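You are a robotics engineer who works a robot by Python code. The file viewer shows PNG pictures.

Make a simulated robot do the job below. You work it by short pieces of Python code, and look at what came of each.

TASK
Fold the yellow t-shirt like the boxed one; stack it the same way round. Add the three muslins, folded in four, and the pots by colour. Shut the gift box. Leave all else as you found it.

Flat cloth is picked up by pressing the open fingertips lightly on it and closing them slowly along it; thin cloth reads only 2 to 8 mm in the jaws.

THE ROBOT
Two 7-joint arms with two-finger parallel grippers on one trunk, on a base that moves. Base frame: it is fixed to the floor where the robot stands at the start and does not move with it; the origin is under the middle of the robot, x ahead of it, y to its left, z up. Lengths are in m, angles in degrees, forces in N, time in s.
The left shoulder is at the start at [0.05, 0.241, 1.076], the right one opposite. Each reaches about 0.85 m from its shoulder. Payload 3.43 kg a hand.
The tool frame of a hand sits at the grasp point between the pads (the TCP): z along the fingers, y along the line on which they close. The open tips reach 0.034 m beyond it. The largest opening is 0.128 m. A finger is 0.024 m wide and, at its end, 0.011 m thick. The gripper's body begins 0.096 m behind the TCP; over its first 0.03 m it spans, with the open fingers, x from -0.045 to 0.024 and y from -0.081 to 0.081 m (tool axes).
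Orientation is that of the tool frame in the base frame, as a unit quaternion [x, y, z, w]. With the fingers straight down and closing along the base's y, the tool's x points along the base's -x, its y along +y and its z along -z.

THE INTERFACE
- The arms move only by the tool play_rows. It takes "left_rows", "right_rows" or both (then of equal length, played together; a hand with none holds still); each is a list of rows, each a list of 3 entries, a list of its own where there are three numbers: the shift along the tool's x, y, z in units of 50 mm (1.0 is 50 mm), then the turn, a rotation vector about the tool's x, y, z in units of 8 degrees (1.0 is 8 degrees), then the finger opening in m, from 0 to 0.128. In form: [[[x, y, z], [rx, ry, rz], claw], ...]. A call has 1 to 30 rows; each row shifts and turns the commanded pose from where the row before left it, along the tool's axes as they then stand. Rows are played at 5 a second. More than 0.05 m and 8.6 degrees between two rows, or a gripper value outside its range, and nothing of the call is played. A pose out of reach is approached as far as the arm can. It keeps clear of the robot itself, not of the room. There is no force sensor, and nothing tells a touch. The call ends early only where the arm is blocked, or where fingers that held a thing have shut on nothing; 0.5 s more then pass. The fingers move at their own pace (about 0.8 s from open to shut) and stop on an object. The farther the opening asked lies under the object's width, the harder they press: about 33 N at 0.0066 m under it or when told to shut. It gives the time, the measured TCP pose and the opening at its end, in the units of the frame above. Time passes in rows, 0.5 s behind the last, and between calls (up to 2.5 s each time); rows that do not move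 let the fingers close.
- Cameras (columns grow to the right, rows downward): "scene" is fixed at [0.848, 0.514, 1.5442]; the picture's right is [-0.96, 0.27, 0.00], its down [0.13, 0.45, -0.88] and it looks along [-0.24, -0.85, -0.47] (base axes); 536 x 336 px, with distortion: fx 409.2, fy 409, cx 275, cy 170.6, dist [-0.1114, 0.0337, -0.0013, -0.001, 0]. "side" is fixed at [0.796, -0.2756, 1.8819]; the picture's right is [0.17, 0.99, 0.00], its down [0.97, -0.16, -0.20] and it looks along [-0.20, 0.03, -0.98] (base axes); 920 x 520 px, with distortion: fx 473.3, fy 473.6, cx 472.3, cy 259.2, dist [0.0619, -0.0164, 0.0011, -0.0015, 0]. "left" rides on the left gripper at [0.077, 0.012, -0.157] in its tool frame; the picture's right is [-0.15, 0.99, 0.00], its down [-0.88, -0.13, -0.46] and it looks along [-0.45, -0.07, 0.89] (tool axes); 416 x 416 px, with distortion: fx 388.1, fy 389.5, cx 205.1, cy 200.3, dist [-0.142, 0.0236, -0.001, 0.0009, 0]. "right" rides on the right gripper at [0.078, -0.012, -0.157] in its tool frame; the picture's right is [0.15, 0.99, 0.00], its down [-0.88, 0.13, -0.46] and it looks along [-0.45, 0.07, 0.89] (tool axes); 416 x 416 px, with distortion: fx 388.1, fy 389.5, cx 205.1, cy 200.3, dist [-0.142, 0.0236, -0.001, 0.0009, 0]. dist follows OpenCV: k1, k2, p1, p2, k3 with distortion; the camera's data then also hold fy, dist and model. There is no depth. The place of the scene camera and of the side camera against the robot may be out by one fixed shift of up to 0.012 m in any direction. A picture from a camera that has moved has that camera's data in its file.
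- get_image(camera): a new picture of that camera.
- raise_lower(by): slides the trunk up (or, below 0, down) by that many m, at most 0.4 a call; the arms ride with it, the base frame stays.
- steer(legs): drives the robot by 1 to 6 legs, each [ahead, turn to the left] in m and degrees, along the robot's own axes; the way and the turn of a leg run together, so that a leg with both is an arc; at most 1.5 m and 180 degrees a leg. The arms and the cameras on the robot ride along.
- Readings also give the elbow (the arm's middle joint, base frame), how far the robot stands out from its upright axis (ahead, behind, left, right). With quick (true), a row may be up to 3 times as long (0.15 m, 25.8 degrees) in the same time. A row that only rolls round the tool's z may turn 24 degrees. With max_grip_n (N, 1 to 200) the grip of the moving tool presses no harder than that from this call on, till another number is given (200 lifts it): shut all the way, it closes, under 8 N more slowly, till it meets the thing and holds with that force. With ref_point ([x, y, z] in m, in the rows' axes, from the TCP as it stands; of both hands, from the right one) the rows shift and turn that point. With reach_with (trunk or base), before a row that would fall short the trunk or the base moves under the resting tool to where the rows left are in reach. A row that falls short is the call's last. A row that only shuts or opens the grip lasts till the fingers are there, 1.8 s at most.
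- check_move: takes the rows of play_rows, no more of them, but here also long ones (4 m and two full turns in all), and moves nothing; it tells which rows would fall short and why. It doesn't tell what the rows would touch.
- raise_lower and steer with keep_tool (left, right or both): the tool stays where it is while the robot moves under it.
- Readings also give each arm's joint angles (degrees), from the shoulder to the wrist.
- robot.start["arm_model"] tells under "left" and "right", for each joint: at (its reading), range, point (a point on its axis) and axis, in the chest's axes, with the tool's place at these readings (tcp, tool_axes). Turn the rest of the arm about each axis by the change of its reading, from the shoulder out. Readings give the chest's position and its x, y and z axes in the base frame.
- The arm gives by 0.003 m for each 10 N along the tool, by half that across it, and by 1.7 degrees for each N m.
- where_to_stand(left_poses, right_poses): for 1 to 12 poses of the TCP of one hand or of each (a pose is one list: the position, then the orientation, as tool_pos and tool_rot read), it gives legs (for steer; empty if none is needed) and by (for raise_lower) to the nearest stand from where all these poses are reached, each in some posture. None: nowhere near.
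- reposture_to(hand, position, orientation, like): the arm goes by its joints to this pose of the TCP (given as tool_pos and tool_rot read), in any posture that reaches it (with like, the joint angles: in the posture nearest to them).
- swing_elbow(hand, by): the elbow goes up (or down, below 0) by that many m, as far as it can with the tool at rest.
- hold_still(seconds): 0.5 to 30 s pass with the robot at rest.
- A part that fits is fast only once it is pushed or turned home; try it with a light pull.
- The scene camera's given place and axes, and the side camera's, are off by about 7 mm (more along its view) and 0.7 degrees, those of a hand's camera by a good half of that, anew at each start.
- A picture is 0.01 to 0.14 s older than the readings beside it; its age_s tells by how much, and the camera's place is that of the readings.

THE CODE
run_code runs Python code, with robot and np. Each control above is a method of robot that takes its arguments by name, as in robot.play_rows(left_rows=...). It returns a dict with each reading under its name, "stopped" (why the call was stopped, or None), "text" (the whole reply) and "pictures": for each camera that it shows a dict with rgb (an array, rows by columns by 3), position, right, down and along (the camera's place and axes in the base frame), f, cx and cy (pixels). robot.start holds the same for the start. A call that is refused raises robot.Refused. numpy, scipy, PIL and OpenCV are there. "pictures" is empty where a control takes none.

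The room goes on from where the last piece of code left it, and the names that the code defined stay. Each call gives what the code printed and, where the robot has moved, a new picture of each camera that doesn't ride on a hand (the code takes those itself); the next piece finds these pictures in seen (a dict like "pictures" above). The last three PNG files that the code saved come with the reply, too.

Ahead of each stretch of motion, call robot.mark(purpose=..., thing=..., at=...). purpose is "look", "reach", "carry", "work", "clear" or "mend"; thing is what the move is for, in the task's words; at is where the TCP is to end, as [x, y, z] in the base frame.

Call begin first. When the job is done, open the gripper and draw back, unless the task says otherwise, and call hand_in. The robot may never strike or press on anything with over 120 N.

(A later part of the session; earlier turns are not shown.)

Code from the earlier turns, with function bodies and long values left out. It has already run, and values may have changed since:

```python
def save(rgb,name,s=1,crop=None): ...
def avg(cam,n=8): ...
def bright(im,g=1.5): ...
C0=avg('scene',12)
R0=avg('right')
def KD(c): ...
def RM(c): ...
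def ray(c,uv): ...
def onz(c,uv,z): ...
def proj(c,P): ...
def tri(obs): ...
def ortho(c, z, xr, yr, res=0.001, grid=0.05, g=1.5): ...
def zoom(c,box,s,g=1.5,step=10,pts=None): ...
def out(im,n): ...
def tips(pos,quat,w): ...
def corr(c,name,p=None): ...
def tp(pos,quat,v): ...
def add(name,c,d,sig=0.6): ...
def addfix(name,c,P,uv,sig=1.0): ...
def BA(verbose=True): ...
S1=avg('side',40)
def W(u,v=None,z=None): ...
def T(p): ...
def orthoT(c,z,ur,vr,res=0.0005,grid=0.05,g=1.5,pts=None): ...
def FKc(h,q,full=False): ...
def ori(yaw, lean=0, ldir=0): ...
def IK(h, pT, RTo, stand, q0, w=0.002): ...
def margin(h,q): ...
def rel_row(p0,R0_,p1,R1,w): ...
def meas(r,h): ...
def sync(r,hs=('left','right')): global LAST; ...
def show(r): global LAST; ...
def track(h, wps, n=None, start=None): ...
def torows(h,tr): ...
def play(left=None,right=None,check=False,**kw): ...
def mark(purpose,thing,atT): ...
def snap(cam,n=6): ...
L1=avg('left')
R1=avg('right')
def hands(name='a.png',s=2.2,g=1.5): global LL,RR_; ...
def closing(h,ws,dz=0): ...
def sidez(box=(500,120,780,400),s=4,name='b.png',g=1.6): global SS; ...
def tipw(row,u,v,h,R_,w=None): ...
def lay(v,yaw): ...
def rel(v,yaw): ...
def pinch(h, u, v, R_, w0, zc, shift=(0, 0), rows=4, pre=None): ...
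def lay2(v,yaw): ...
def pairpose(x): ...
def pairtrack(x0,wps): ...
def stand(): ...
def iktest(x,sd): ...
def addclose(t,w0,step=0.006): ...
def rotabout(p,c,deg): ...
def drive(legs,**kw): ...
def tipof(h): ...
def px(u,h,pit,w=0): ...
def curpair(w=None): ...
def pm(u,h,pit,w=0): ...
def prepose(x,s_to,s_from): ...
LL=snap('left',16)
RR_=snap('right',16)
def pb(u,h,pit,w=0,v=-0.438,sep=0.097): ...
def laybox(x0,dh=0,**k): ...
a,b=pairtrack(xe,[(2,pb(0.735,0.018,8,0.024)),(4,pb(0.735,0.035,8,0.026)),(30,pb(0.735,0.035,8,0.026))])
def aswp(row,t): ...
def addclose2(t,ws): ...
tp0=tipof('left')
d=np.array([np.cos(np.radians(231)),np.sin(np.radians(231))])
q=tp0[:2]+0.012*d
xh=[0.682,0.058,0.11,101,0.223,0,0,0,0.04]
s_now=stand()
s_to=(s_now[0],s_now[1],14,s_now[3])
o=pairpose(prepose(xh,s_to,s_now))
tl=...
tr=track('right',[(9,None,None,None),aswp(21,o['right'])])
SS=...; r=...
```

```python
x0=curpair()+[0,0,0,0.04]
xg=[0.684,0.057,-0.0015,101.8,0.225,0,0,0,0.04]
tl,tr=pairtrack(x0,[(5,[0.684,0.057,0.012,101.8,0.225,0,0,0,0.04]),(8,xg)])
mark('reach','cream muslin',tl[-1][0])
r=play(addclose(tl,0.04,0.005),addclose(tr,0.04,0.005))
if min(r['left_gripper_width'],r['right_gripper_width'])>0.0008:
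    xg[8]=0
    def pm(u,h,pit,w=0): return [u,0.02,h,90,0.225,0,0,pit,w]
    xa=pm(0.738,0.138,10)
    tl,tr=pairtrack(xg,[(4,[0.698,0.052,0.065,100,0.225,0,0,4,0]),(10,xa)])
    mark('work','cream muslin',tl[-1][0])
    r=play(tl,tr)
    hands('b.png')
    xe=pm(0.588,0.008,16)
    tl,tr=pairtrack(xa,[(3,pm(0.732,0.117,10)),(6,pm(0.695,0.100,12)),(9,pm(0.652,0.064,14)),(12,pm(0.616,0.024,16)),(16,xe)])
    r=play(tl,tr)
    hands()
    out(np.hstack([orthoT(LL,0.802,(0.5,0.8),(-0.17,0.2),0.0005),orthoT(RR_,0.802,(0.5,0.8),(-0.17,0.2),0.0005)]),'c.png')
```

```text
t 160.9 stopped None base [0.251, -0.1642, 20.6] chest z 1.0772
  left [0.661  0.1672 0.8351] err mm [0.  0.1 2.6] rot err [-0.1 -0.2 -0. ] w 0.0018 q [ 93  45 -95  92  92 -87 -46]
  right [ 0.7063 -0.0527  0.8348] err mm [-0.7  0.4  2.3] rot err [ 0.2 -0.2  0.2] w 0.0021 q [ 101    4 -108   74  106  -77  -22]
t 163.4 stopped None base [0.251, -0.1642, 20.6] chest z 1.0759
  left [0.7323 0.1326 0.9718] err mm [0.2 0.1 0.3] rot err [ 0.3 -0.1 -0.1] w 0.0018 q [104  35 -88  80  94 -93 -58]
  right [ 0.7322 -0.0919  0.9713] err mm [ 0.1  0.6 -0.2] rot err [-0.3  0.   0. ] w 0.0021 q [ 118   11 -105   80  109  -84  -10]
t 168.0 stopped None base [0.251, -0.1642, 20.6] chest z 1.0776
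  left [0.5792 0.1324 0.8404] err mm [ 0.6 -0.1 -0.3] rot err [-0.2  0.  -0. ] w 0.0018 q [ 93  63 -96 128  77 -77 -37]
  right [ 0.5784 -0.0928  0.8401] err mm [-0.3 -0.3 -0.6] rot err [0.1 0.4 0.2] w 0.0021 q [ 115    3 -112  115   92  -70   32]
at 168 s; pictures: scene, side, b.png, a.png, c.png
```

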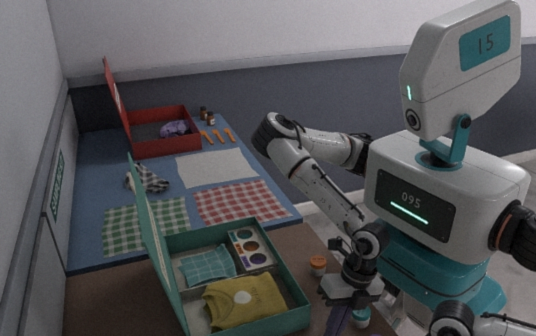

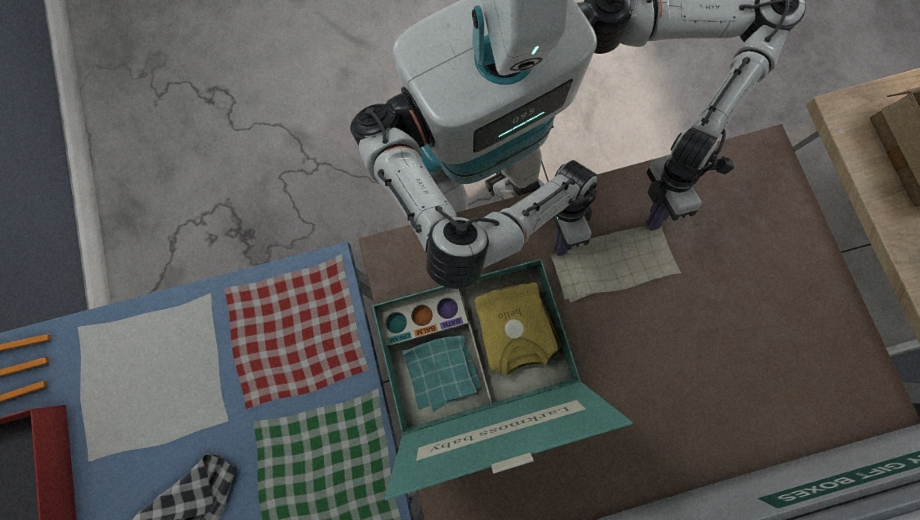

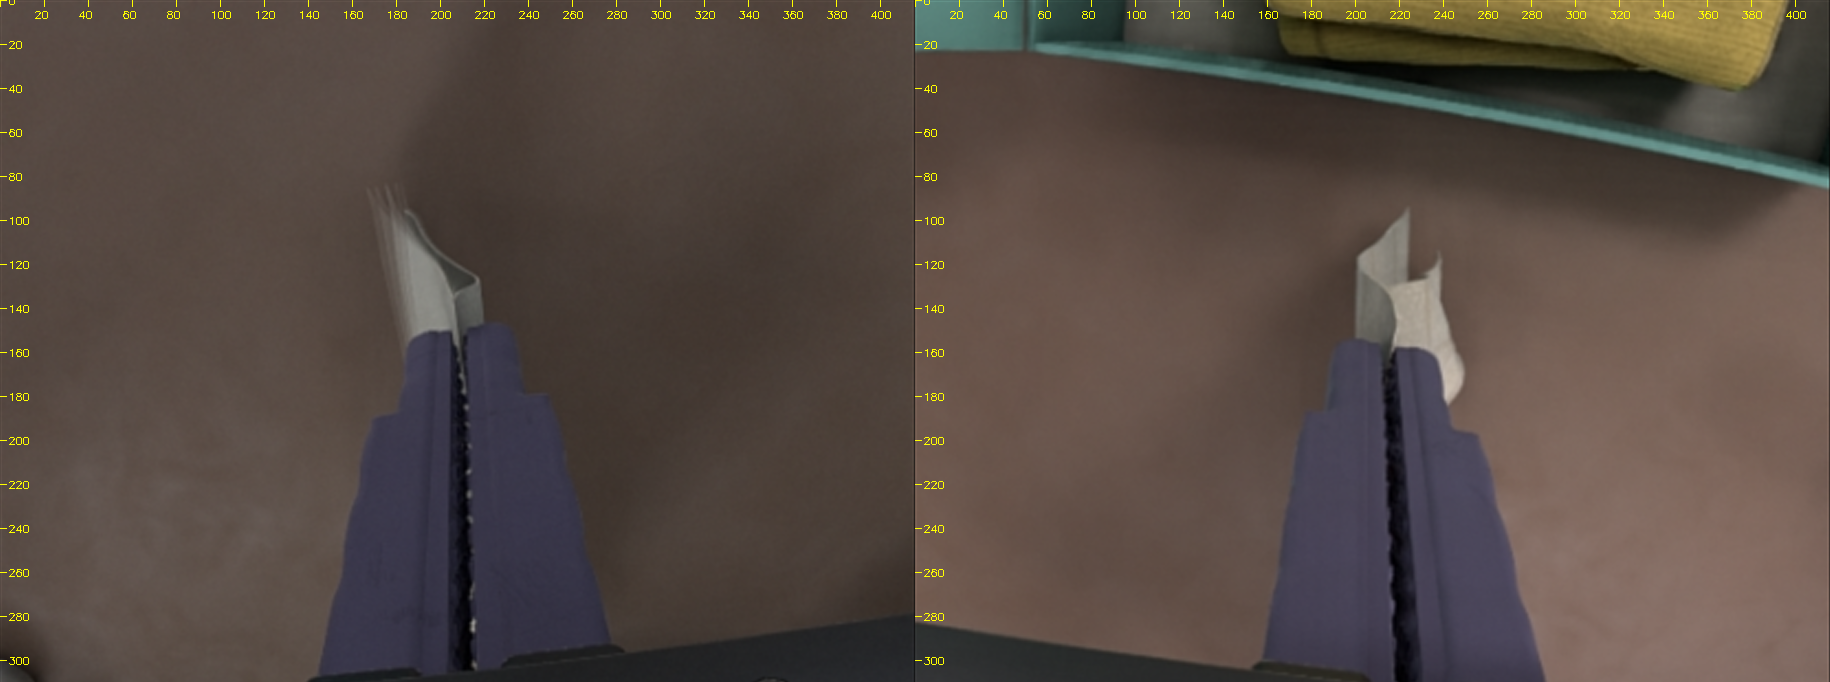

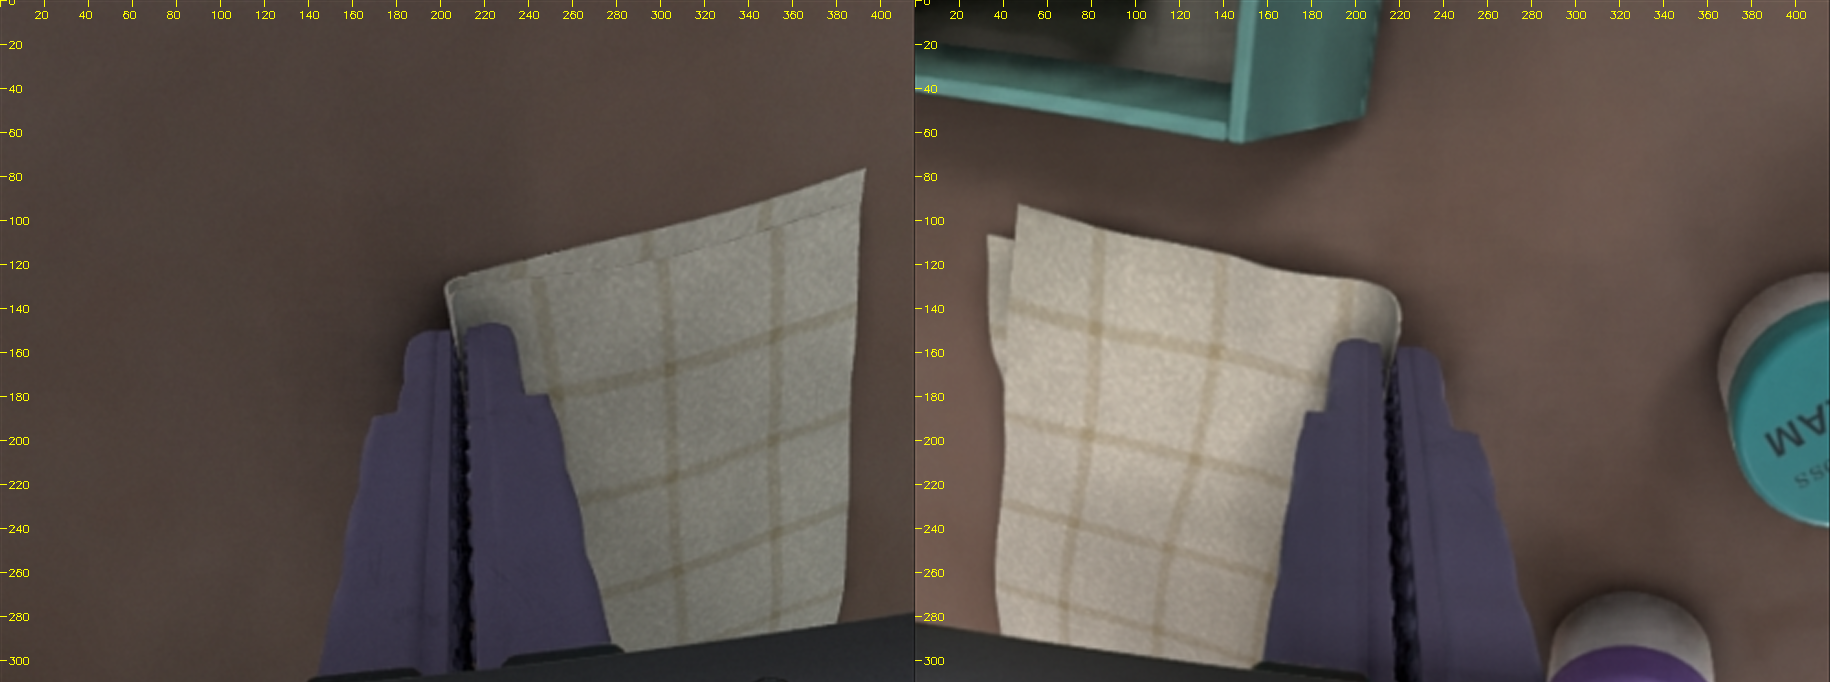

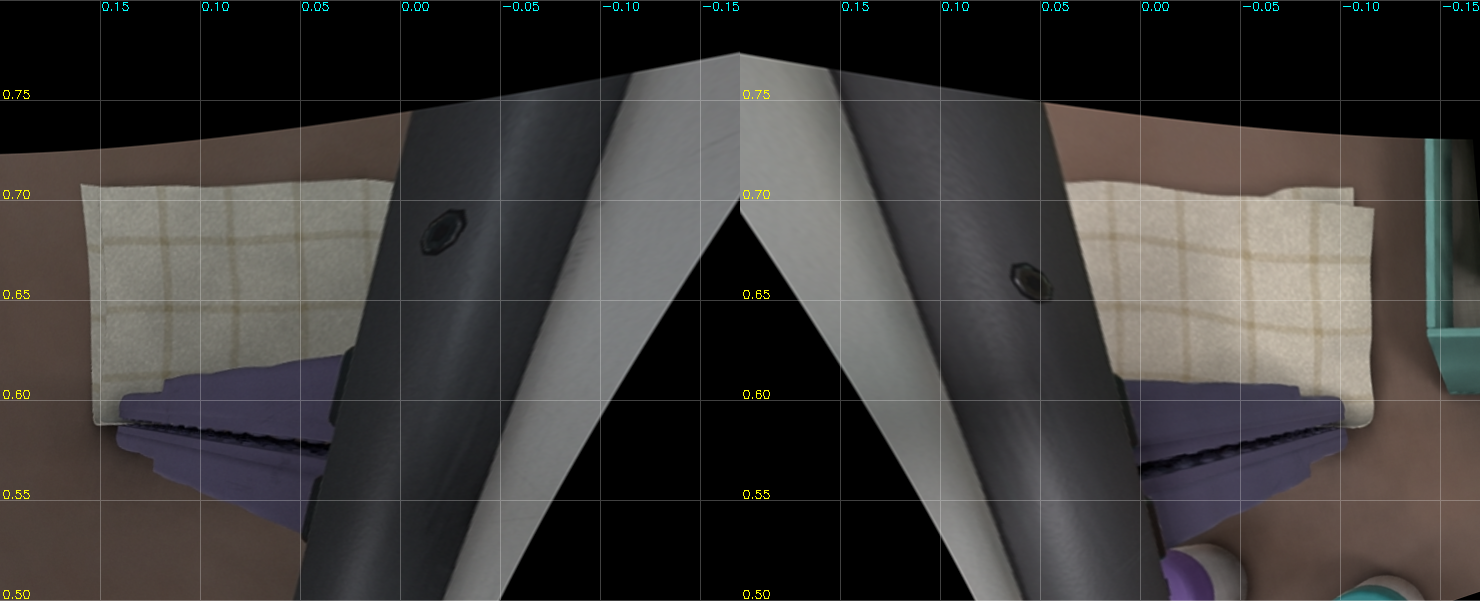

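```python
xh=[0.640,0.020,0.035,180,0.087,17,4,0,0.056]
tl,tr=pairtrack(xe,[(2,pm(0.587,0.012,16,0.03)),(5,[0.588,0.02,0.05,92,0.222,0,0,13,0.04]),(13,[0.617,0.02,0.065,137,0.17,8,2,5,0.056]),(21,xh)])
r=play(tl,tr,check=True)
if 'every row' in r['text']:
    mark('reach','cream muslin',tl[-1][0])
    r=play(tl,tr)
    hands()
    out(np.hstack([orthoT(LL,0.803,(0.5,0.8),(-0.17,0.2),0.0005),orthoT(RR_,0.803,(0.5,0.8),(-0.17,0.2),0.0005)]),'c.png')
```

```text
left rows 21 max step 0.34 max turn 0.91
right rows 21 max step 0.34 max turn 0.9
every row is in reach
t 172.5 stopped None base [0.251, -0.1643, 20.6] chest z 1.0775
  left [0.5863 0.0205 0.8675] err mm [-0.2  0.5 -0. ] rot err [ 0.   0.1 -0.2] w 0.0563 q [ 96  42 -93 129  78 -83  74]
  right [0.685  0.0202 0.8686] err mm [-0.9  0.2 -0.3] rot err [-0.   0.   0.1] w 0.0556 q [  98  -10  -98   53  105  -88 -104]
at 173 s; pictures: scene, side, a.png, c.png
```

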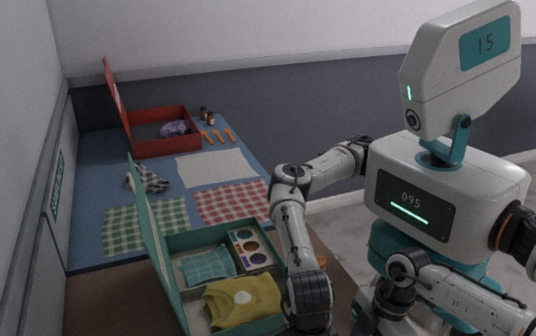

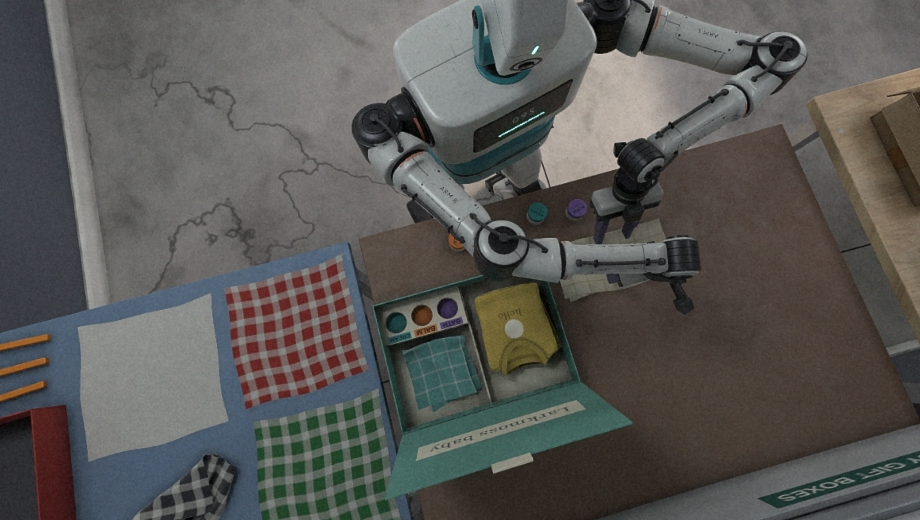

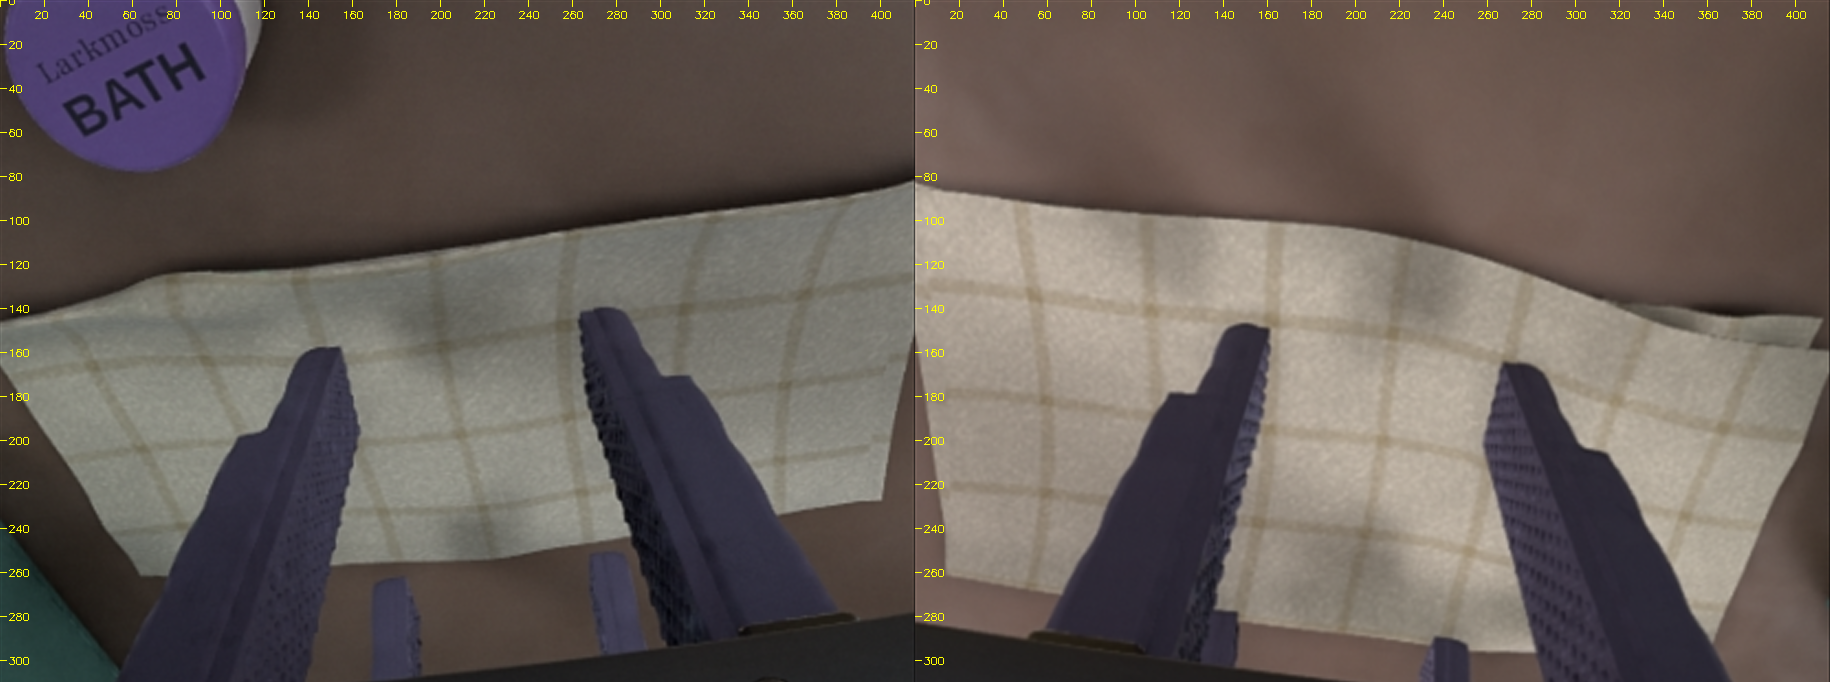

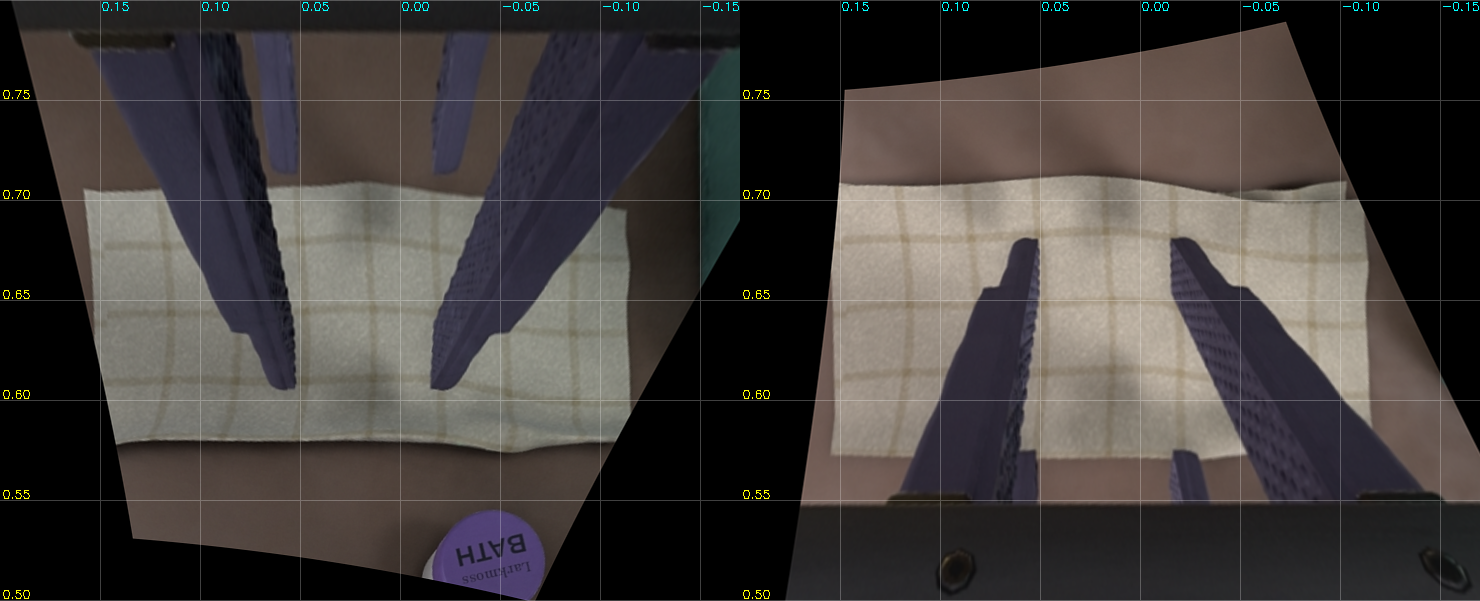

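```python
xg=[0.640,0.021,-0.0003,180,0.087,17,4,0,0.056]
tl,tr=pairtrack(xh,[(5,xg)])
tl=[(p+np.array([0,0,0.0027*(i+1)/5]),R_,w) for i,(p,R_,w) in enumerate(tl)]
mark('reach','cream muslin',tl[-1][0])
r=play(addclose(tl,0.056,0.0055),addclose(tr,0.056,0.0055))
hands()
```

```text
t 182.1 stopped None base [0.251, -0.1642, 20.6] chest z 1.0771
  left [0.587  0.0207 0.8374] err mm [ 0.4 -0.3  2.5] rot err [-0.1 -0.4 -0.2] w 0.0073 q [ 94  42 -97 130  72 -80  75]
  right [0.6854 0.0213 0.8358] err mm [-0.5  0.3  2.2] rot err [-0.  -0.2 -0.1] w 0.0091 q [  95  -11 -100   53  104  -85 -104]
at 182 s; pictures: scene, side, a.png
```

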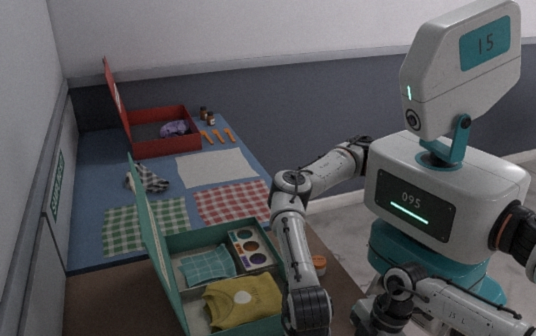

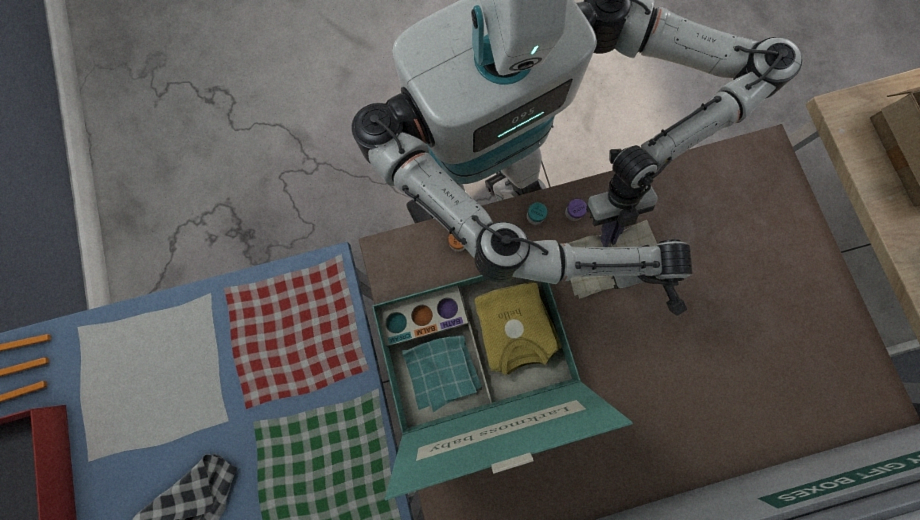

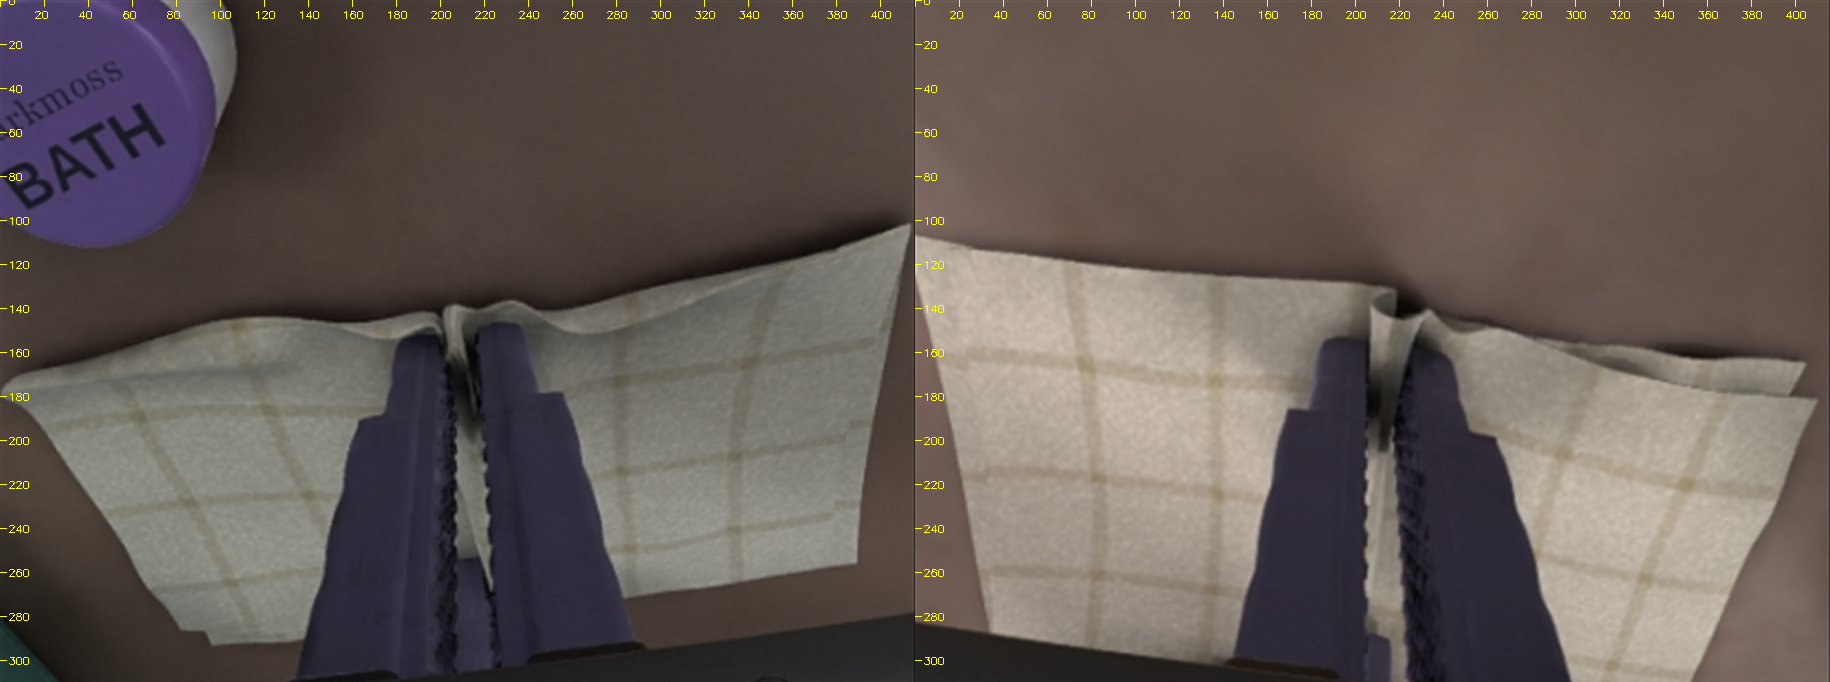

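```python
s_now=stand();s_to=(s_now[0],s_now[1],-12,s_now[3])
xg[8]=0;xg[2]=0.001
xcar=prepose([0.76,-0.438,0.215,90,0.087,12,10,16,0],s_to,s_now);print(xcar)
tl,tr=pairtrack(xg,[(3,[0.640,0.021,0.008,180,0.087,17,4,0,0]),(8,[0.643,0.019,0.08,180,0.087,17,4,1,0]),(12,[0.66,0.005,0.15,172,0.087,16,5,4,0]),(24,xcar)])
r=play(tl,tr,check=True)
if 'every row' in r['text']:
    mark('carry','cream muslin',(0.75,-0.438,1.047))
    r=play(tl,tr)
    hands('b.png')
    if min(r['left_gripper_width'],r['right_gripper_width'])>0.0015:
        r=drive([[0,-12-s_now[2]]]);print(curpair())
        CC=snap('scene',12);hands()
        c=proj(CC,W((tipof('left')+tipof('right'))/2));out(zoom(CC,(int(c[0])-50,int(c[1])-30,int(c[0])+50,int(c[1])+80),8,1.8),'c.png')
```

```text
[np.float64(0.8150298310268663), np.float64(-0.177315734982297), 0.215, 116.4, 0.087, 12, 10, 16, 0]
left rows 24 max step 0.55 max turn 0.8
right rows 24 max step 0.61 max turn 0.8
every row is in reach
t 187.4 stopped None base [0.251, -0.1642, 20.6] chest z 1.077
  left [ 0.7841 -0.1366  1.0462] err mm [-0.2 -0.5 -0.8] rot err [-0.   0.1 -0.2] w 0.0024 q [110  -3 -82  60  92 -90 -16]
  right [ 0.8288 -0.225   1.047 ] err mm [ 0.1  0.6 -0.2] rot err [-0.2 -0.  -0. ] w 0.0032 q [115  36 -94  77 108 -87 -62]
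t 189.9 stopped None base [0.2513, -0.165, -5.7] chest z 1.0777
  left [ 0.7512 -0.3848  1.0464] err mm [0. 0. 0.] rot err [0. 0. 0.] w 0.0024 q [110  -2 -82  60  91 -90 -15]
  right [ 0.7522 -0.4839  1.0468] err mm [0. 0. 0.] rot err [0. 0. 0.] w 0.0032 q [116  37 -95  77 109 -86 -62]
[np.float64(0.7609463359185553), np.float64(-0.43493225196423996), np.float64(0.21452042283956563), np.float64(90.66574621469336), np.float64(0.08616936390419758)]
at 190 s; pictures: scene, side, b.png, a.png, c.png
```

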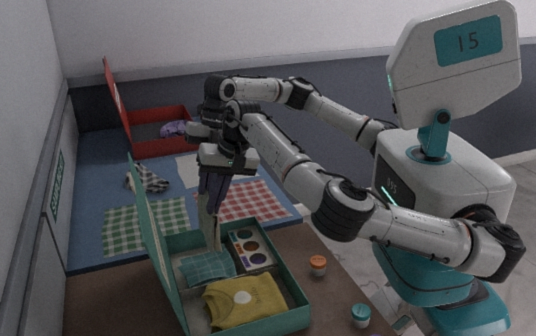

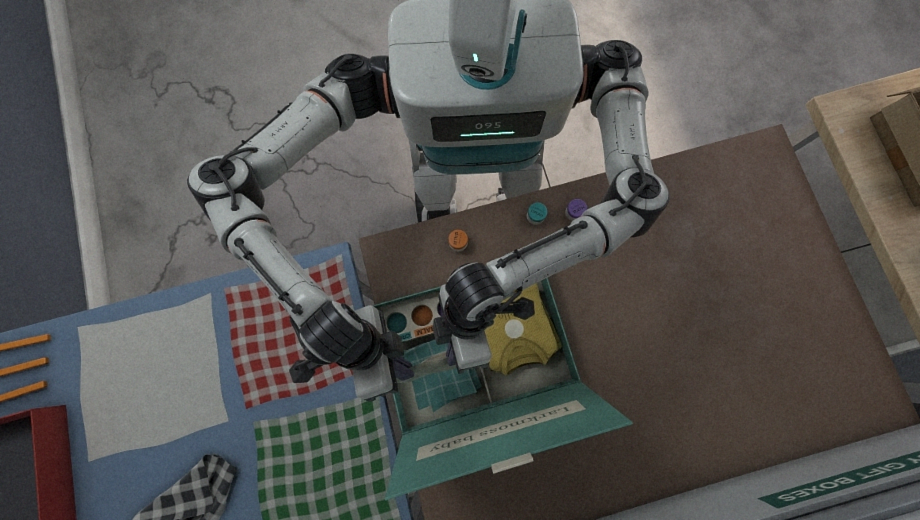

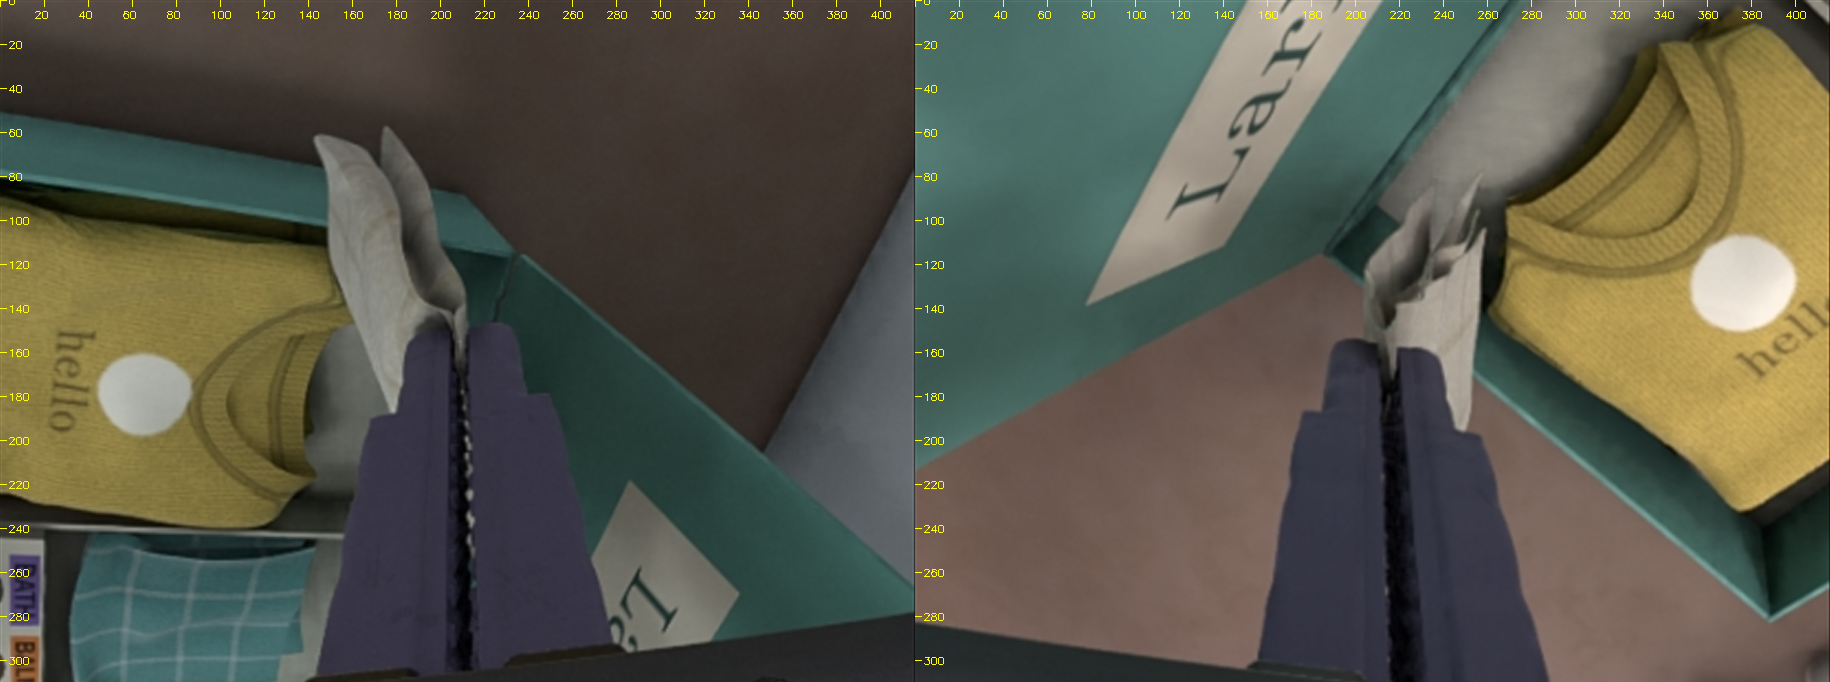

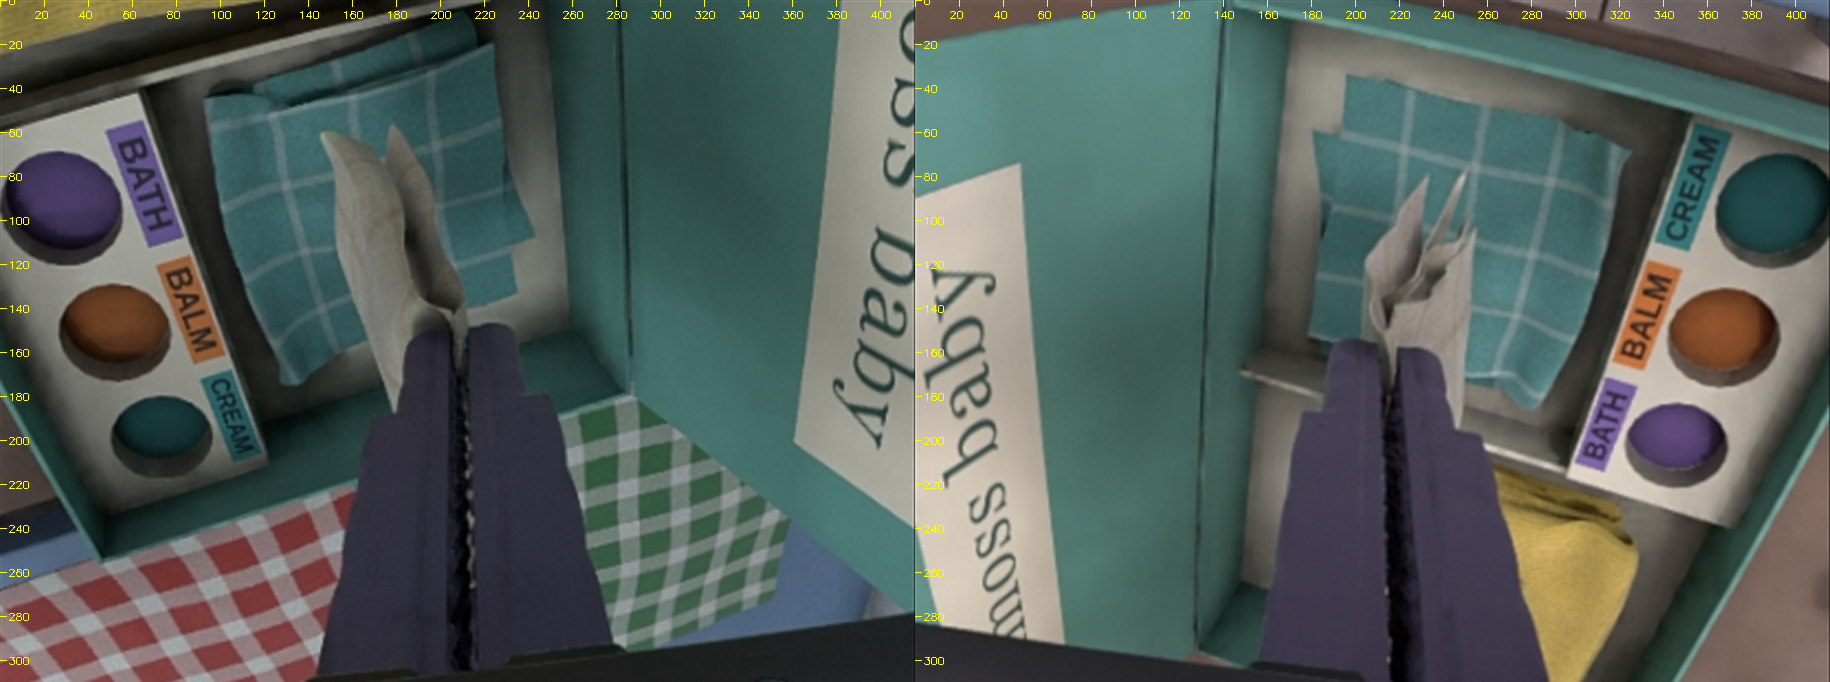

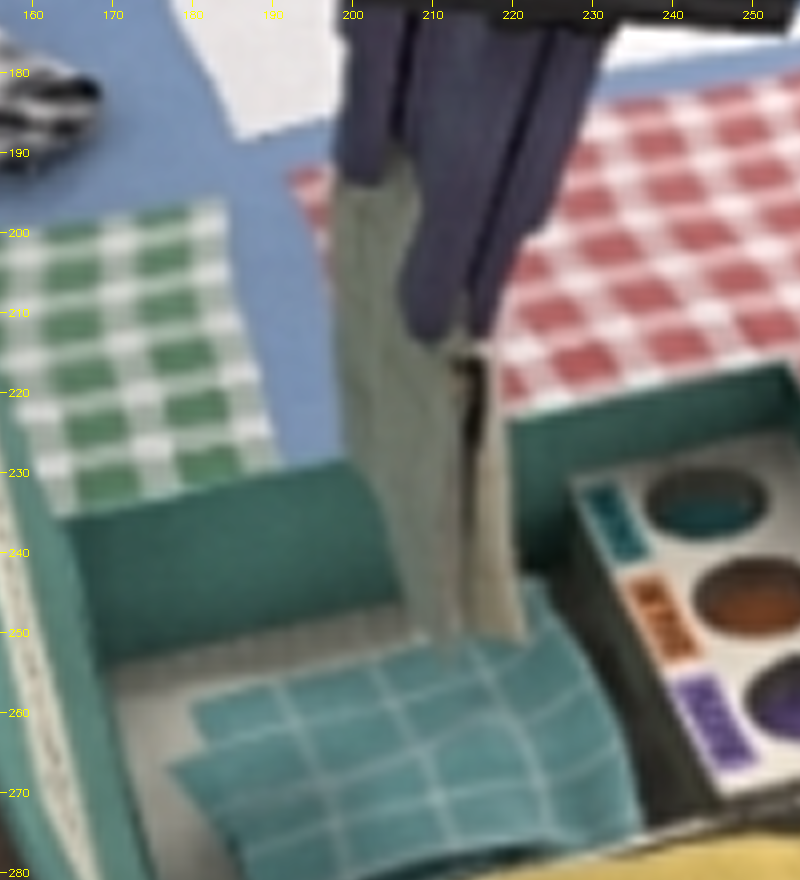

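```python
p,e=tri([(LL,(163.5,91)),(RR_,(252.5,130))]);print(T(p),e)
x0=curpair()+[12,10,16,0]
def pb(u,h,pit,w=0,v=-0.435,sep=0.087): return [u,v,h,90,sep,12,10,pit,w]
xe=pb(0.738,0.024,8)
tl,tr=pairtrack(x0,[(6,pb(0.842,0.152,24)),(9,pb(0.853,0.118,25)),(12,pb(0.819,0.109,21)),(15,pb(0.785,0.088,17)),(18,pb(0.755,0.056,12)),(20,pb(0.742,0.035,9)),(22,xe)])
r=play(tl,tr,check=True)
if 'every row' in r['text']:
    mark('carry','cream muslin',tl[-1][0])
    r=play(tl,tr)
    hands();sidez((350,260,550,460),6)
```

```text
[ 0.7672 -0.4218  0.8207] [array([-2.3,  0.6]), array([-2.2, -0.4])]
left rows 22 max step 0.45 max turn 0.23
right rows 22 max step 0.45 max turn 0.23
every row is in reach
t 195.0 stopped None base [0.2513, -0.165, -5.7] chest z 1.0782
  left [ 0.7331 -0.385   0.8572] err mm [-0.3 -0.6  0.3] rot err [-0.1 -0.1 -0.2] w 0.0024 q [ 91   1 -90  70  85 -77 -10]
  right [ 0.7325 -0.4846  0.8571] err mm [-0.8 -0.2 -0.1] rot err [-0.1 -0.1  0. ] w 0.0032 q [  99   40 -102   85  102  -72  -59]
at 195 s; pictures: scene, side, a.png, b.png
```

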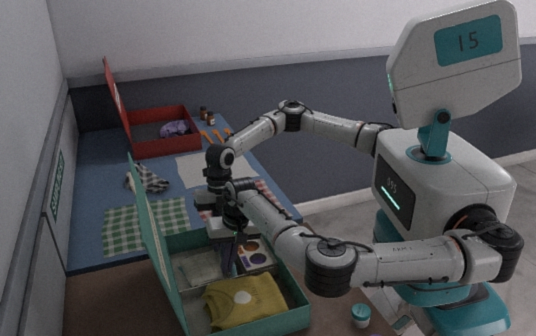

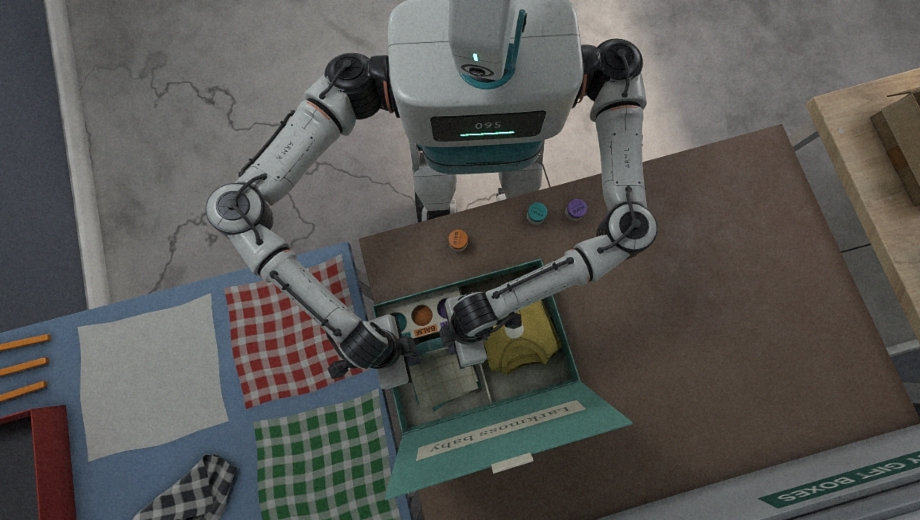

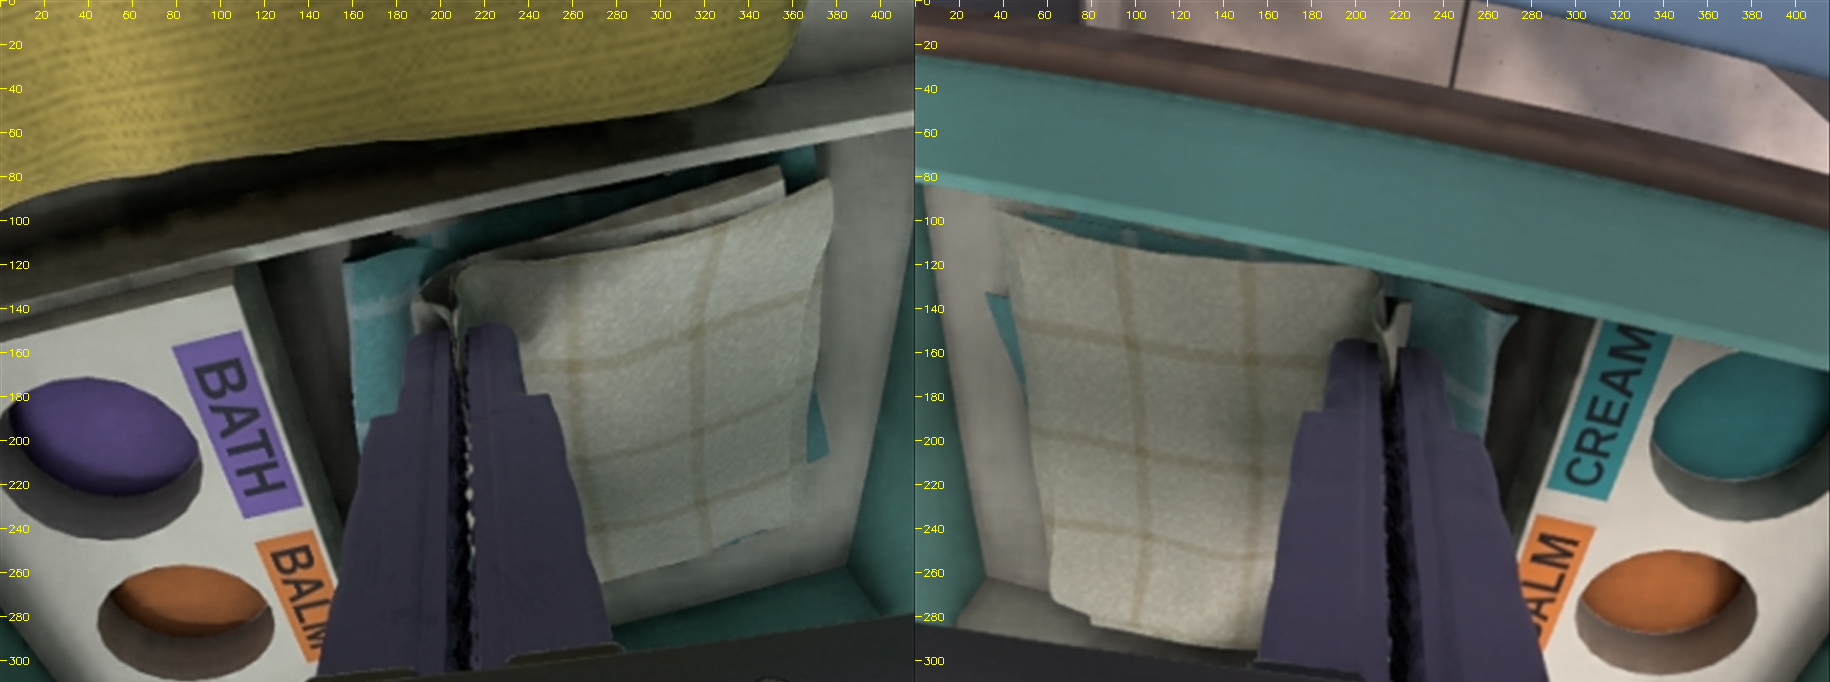

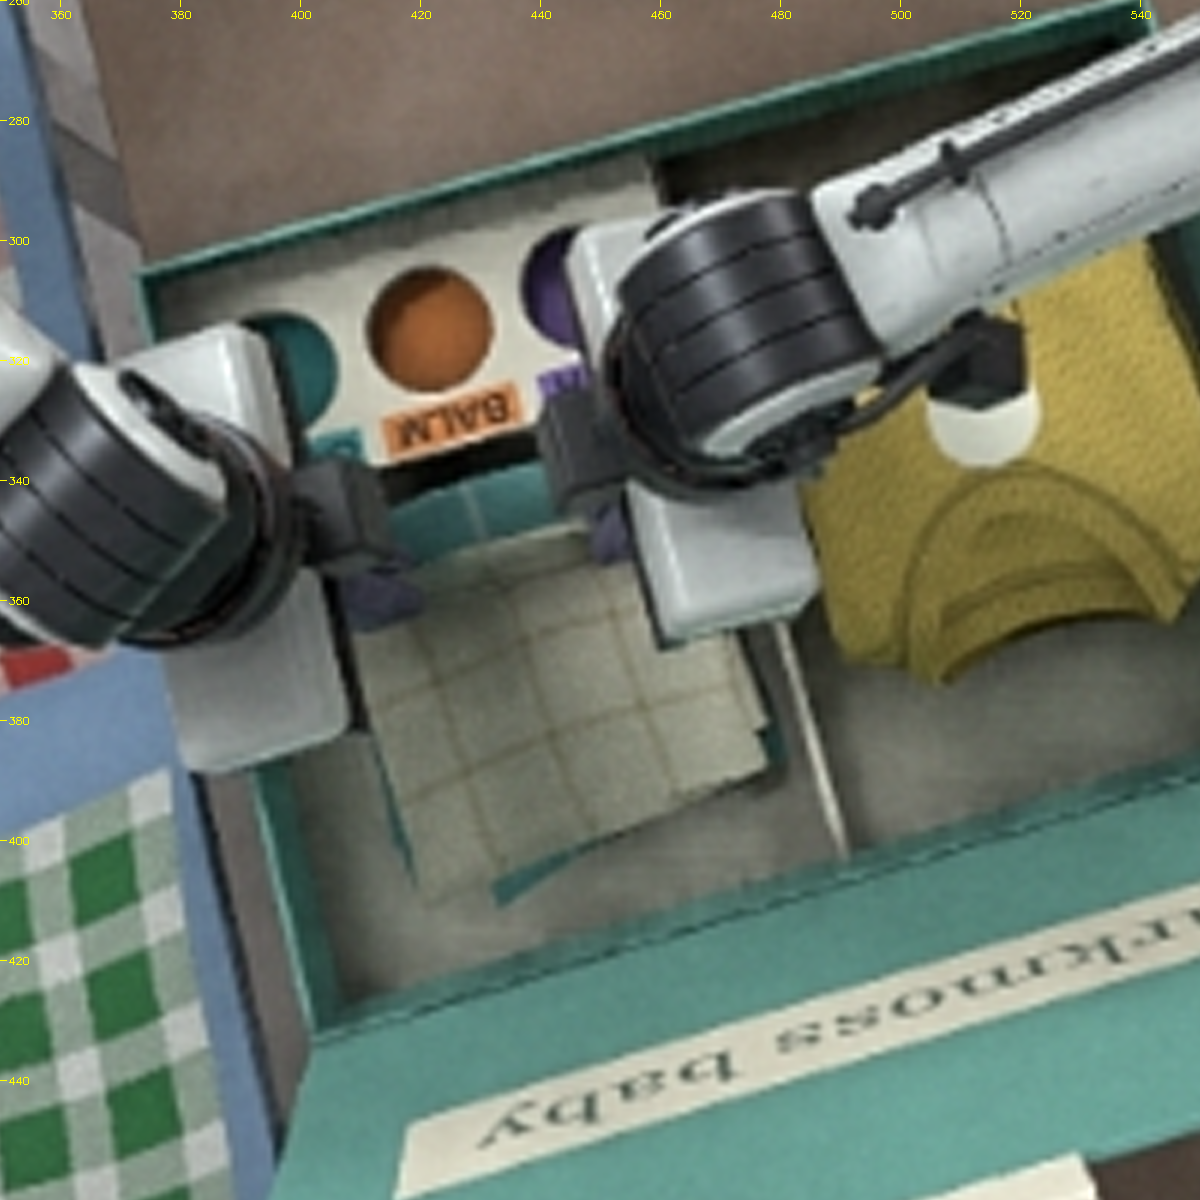

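```python
Sc=corr(S1,'side');Cc=corr(C0,'scene')
print('wall base',T(onz(Sc,(107,305),0)),T(onz(Sc,(72,60),0)),T(onz(Cc,(310,212),0)),T(onz(Cc,(400,192),0)))
def onu(c,uv,u):
    d=T(ray(c,uv)[0]);p=T(c['position']);return p+d*(u-p[0])/d[0]
print('upstand base',T(onz(Cc,(66.5,273),0.8)),T(onz(Cc,(79,134),0.8)))
for uv in((55.5,223),(50,203),(61.5,149),(65,161)): print(onu(Cc,uv,1.143))
print('red box',T(onz(Cc,(133.5,159),0.8)),T(onz(Cc,(201.5,149),0.8)),T(onz(Sc,(66,405),0.8)))
```

```text
wall base [ 0.1941 -1.6445  0.    ] [-0.8816 -1.6417  0.    ] [-0.1437 -1.649   0.    ] [-0.875  -1.6328  0.    ]
upstand base [ 1.1471 -0.5541  0.8   ] [ 1.1494 -1.6105  0.8   ]
[ 1.143  -0.5958  0.9389]
[ 1.143  -0.6051  0.9964]
[ 1.143  -0.9878  0.9868]
[ 1.143  -0.993   0.9386]
red box [ 0.9146 -1.217   0.8   ] [ 0.6247 -1.2043  0.8   ] [ 0.6246 -1.2021  0.8   ]
at 195 s; pictures: none, as the robot has not moved
```

```python
R0c=corr(R0,'right');L1c=corr(L1,'left');R1c=corr(R1,'right')
out(zoom(R0c,(30,60,180,150),9,1.6),'a.png')
out(zoom(Sc,(430,50,600,190),8,1.0),'b.png')
out(np.hstack([zoom(L1c,(0,40,120,260),4.5,1.2),zoom(R1c,(296,10,416,230),4.5,1.2)]),'c.png')
for uv in((117,79),(126,79),(128,85),(139,79),(149,79),(151,88)): print(uv,T(onz(R0c,uv,0)))
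```

```text
(117, 79) [ 0.4745 -0.61    0.    ]
(126, 79) [ 0.4737 -0.5777  0.    ]
(128, 85) [ 0.4947 -0.5712  0.    ]
(139, 79) [ 0.4725 -0.5313  0.    ]
(149, 79) [ 0.4715 -0.4957  0.    ]
(151, 88) [ 0.503  -0.4888  0.    ]
at 195 s; pictures: a.png, b.png, c.png
```

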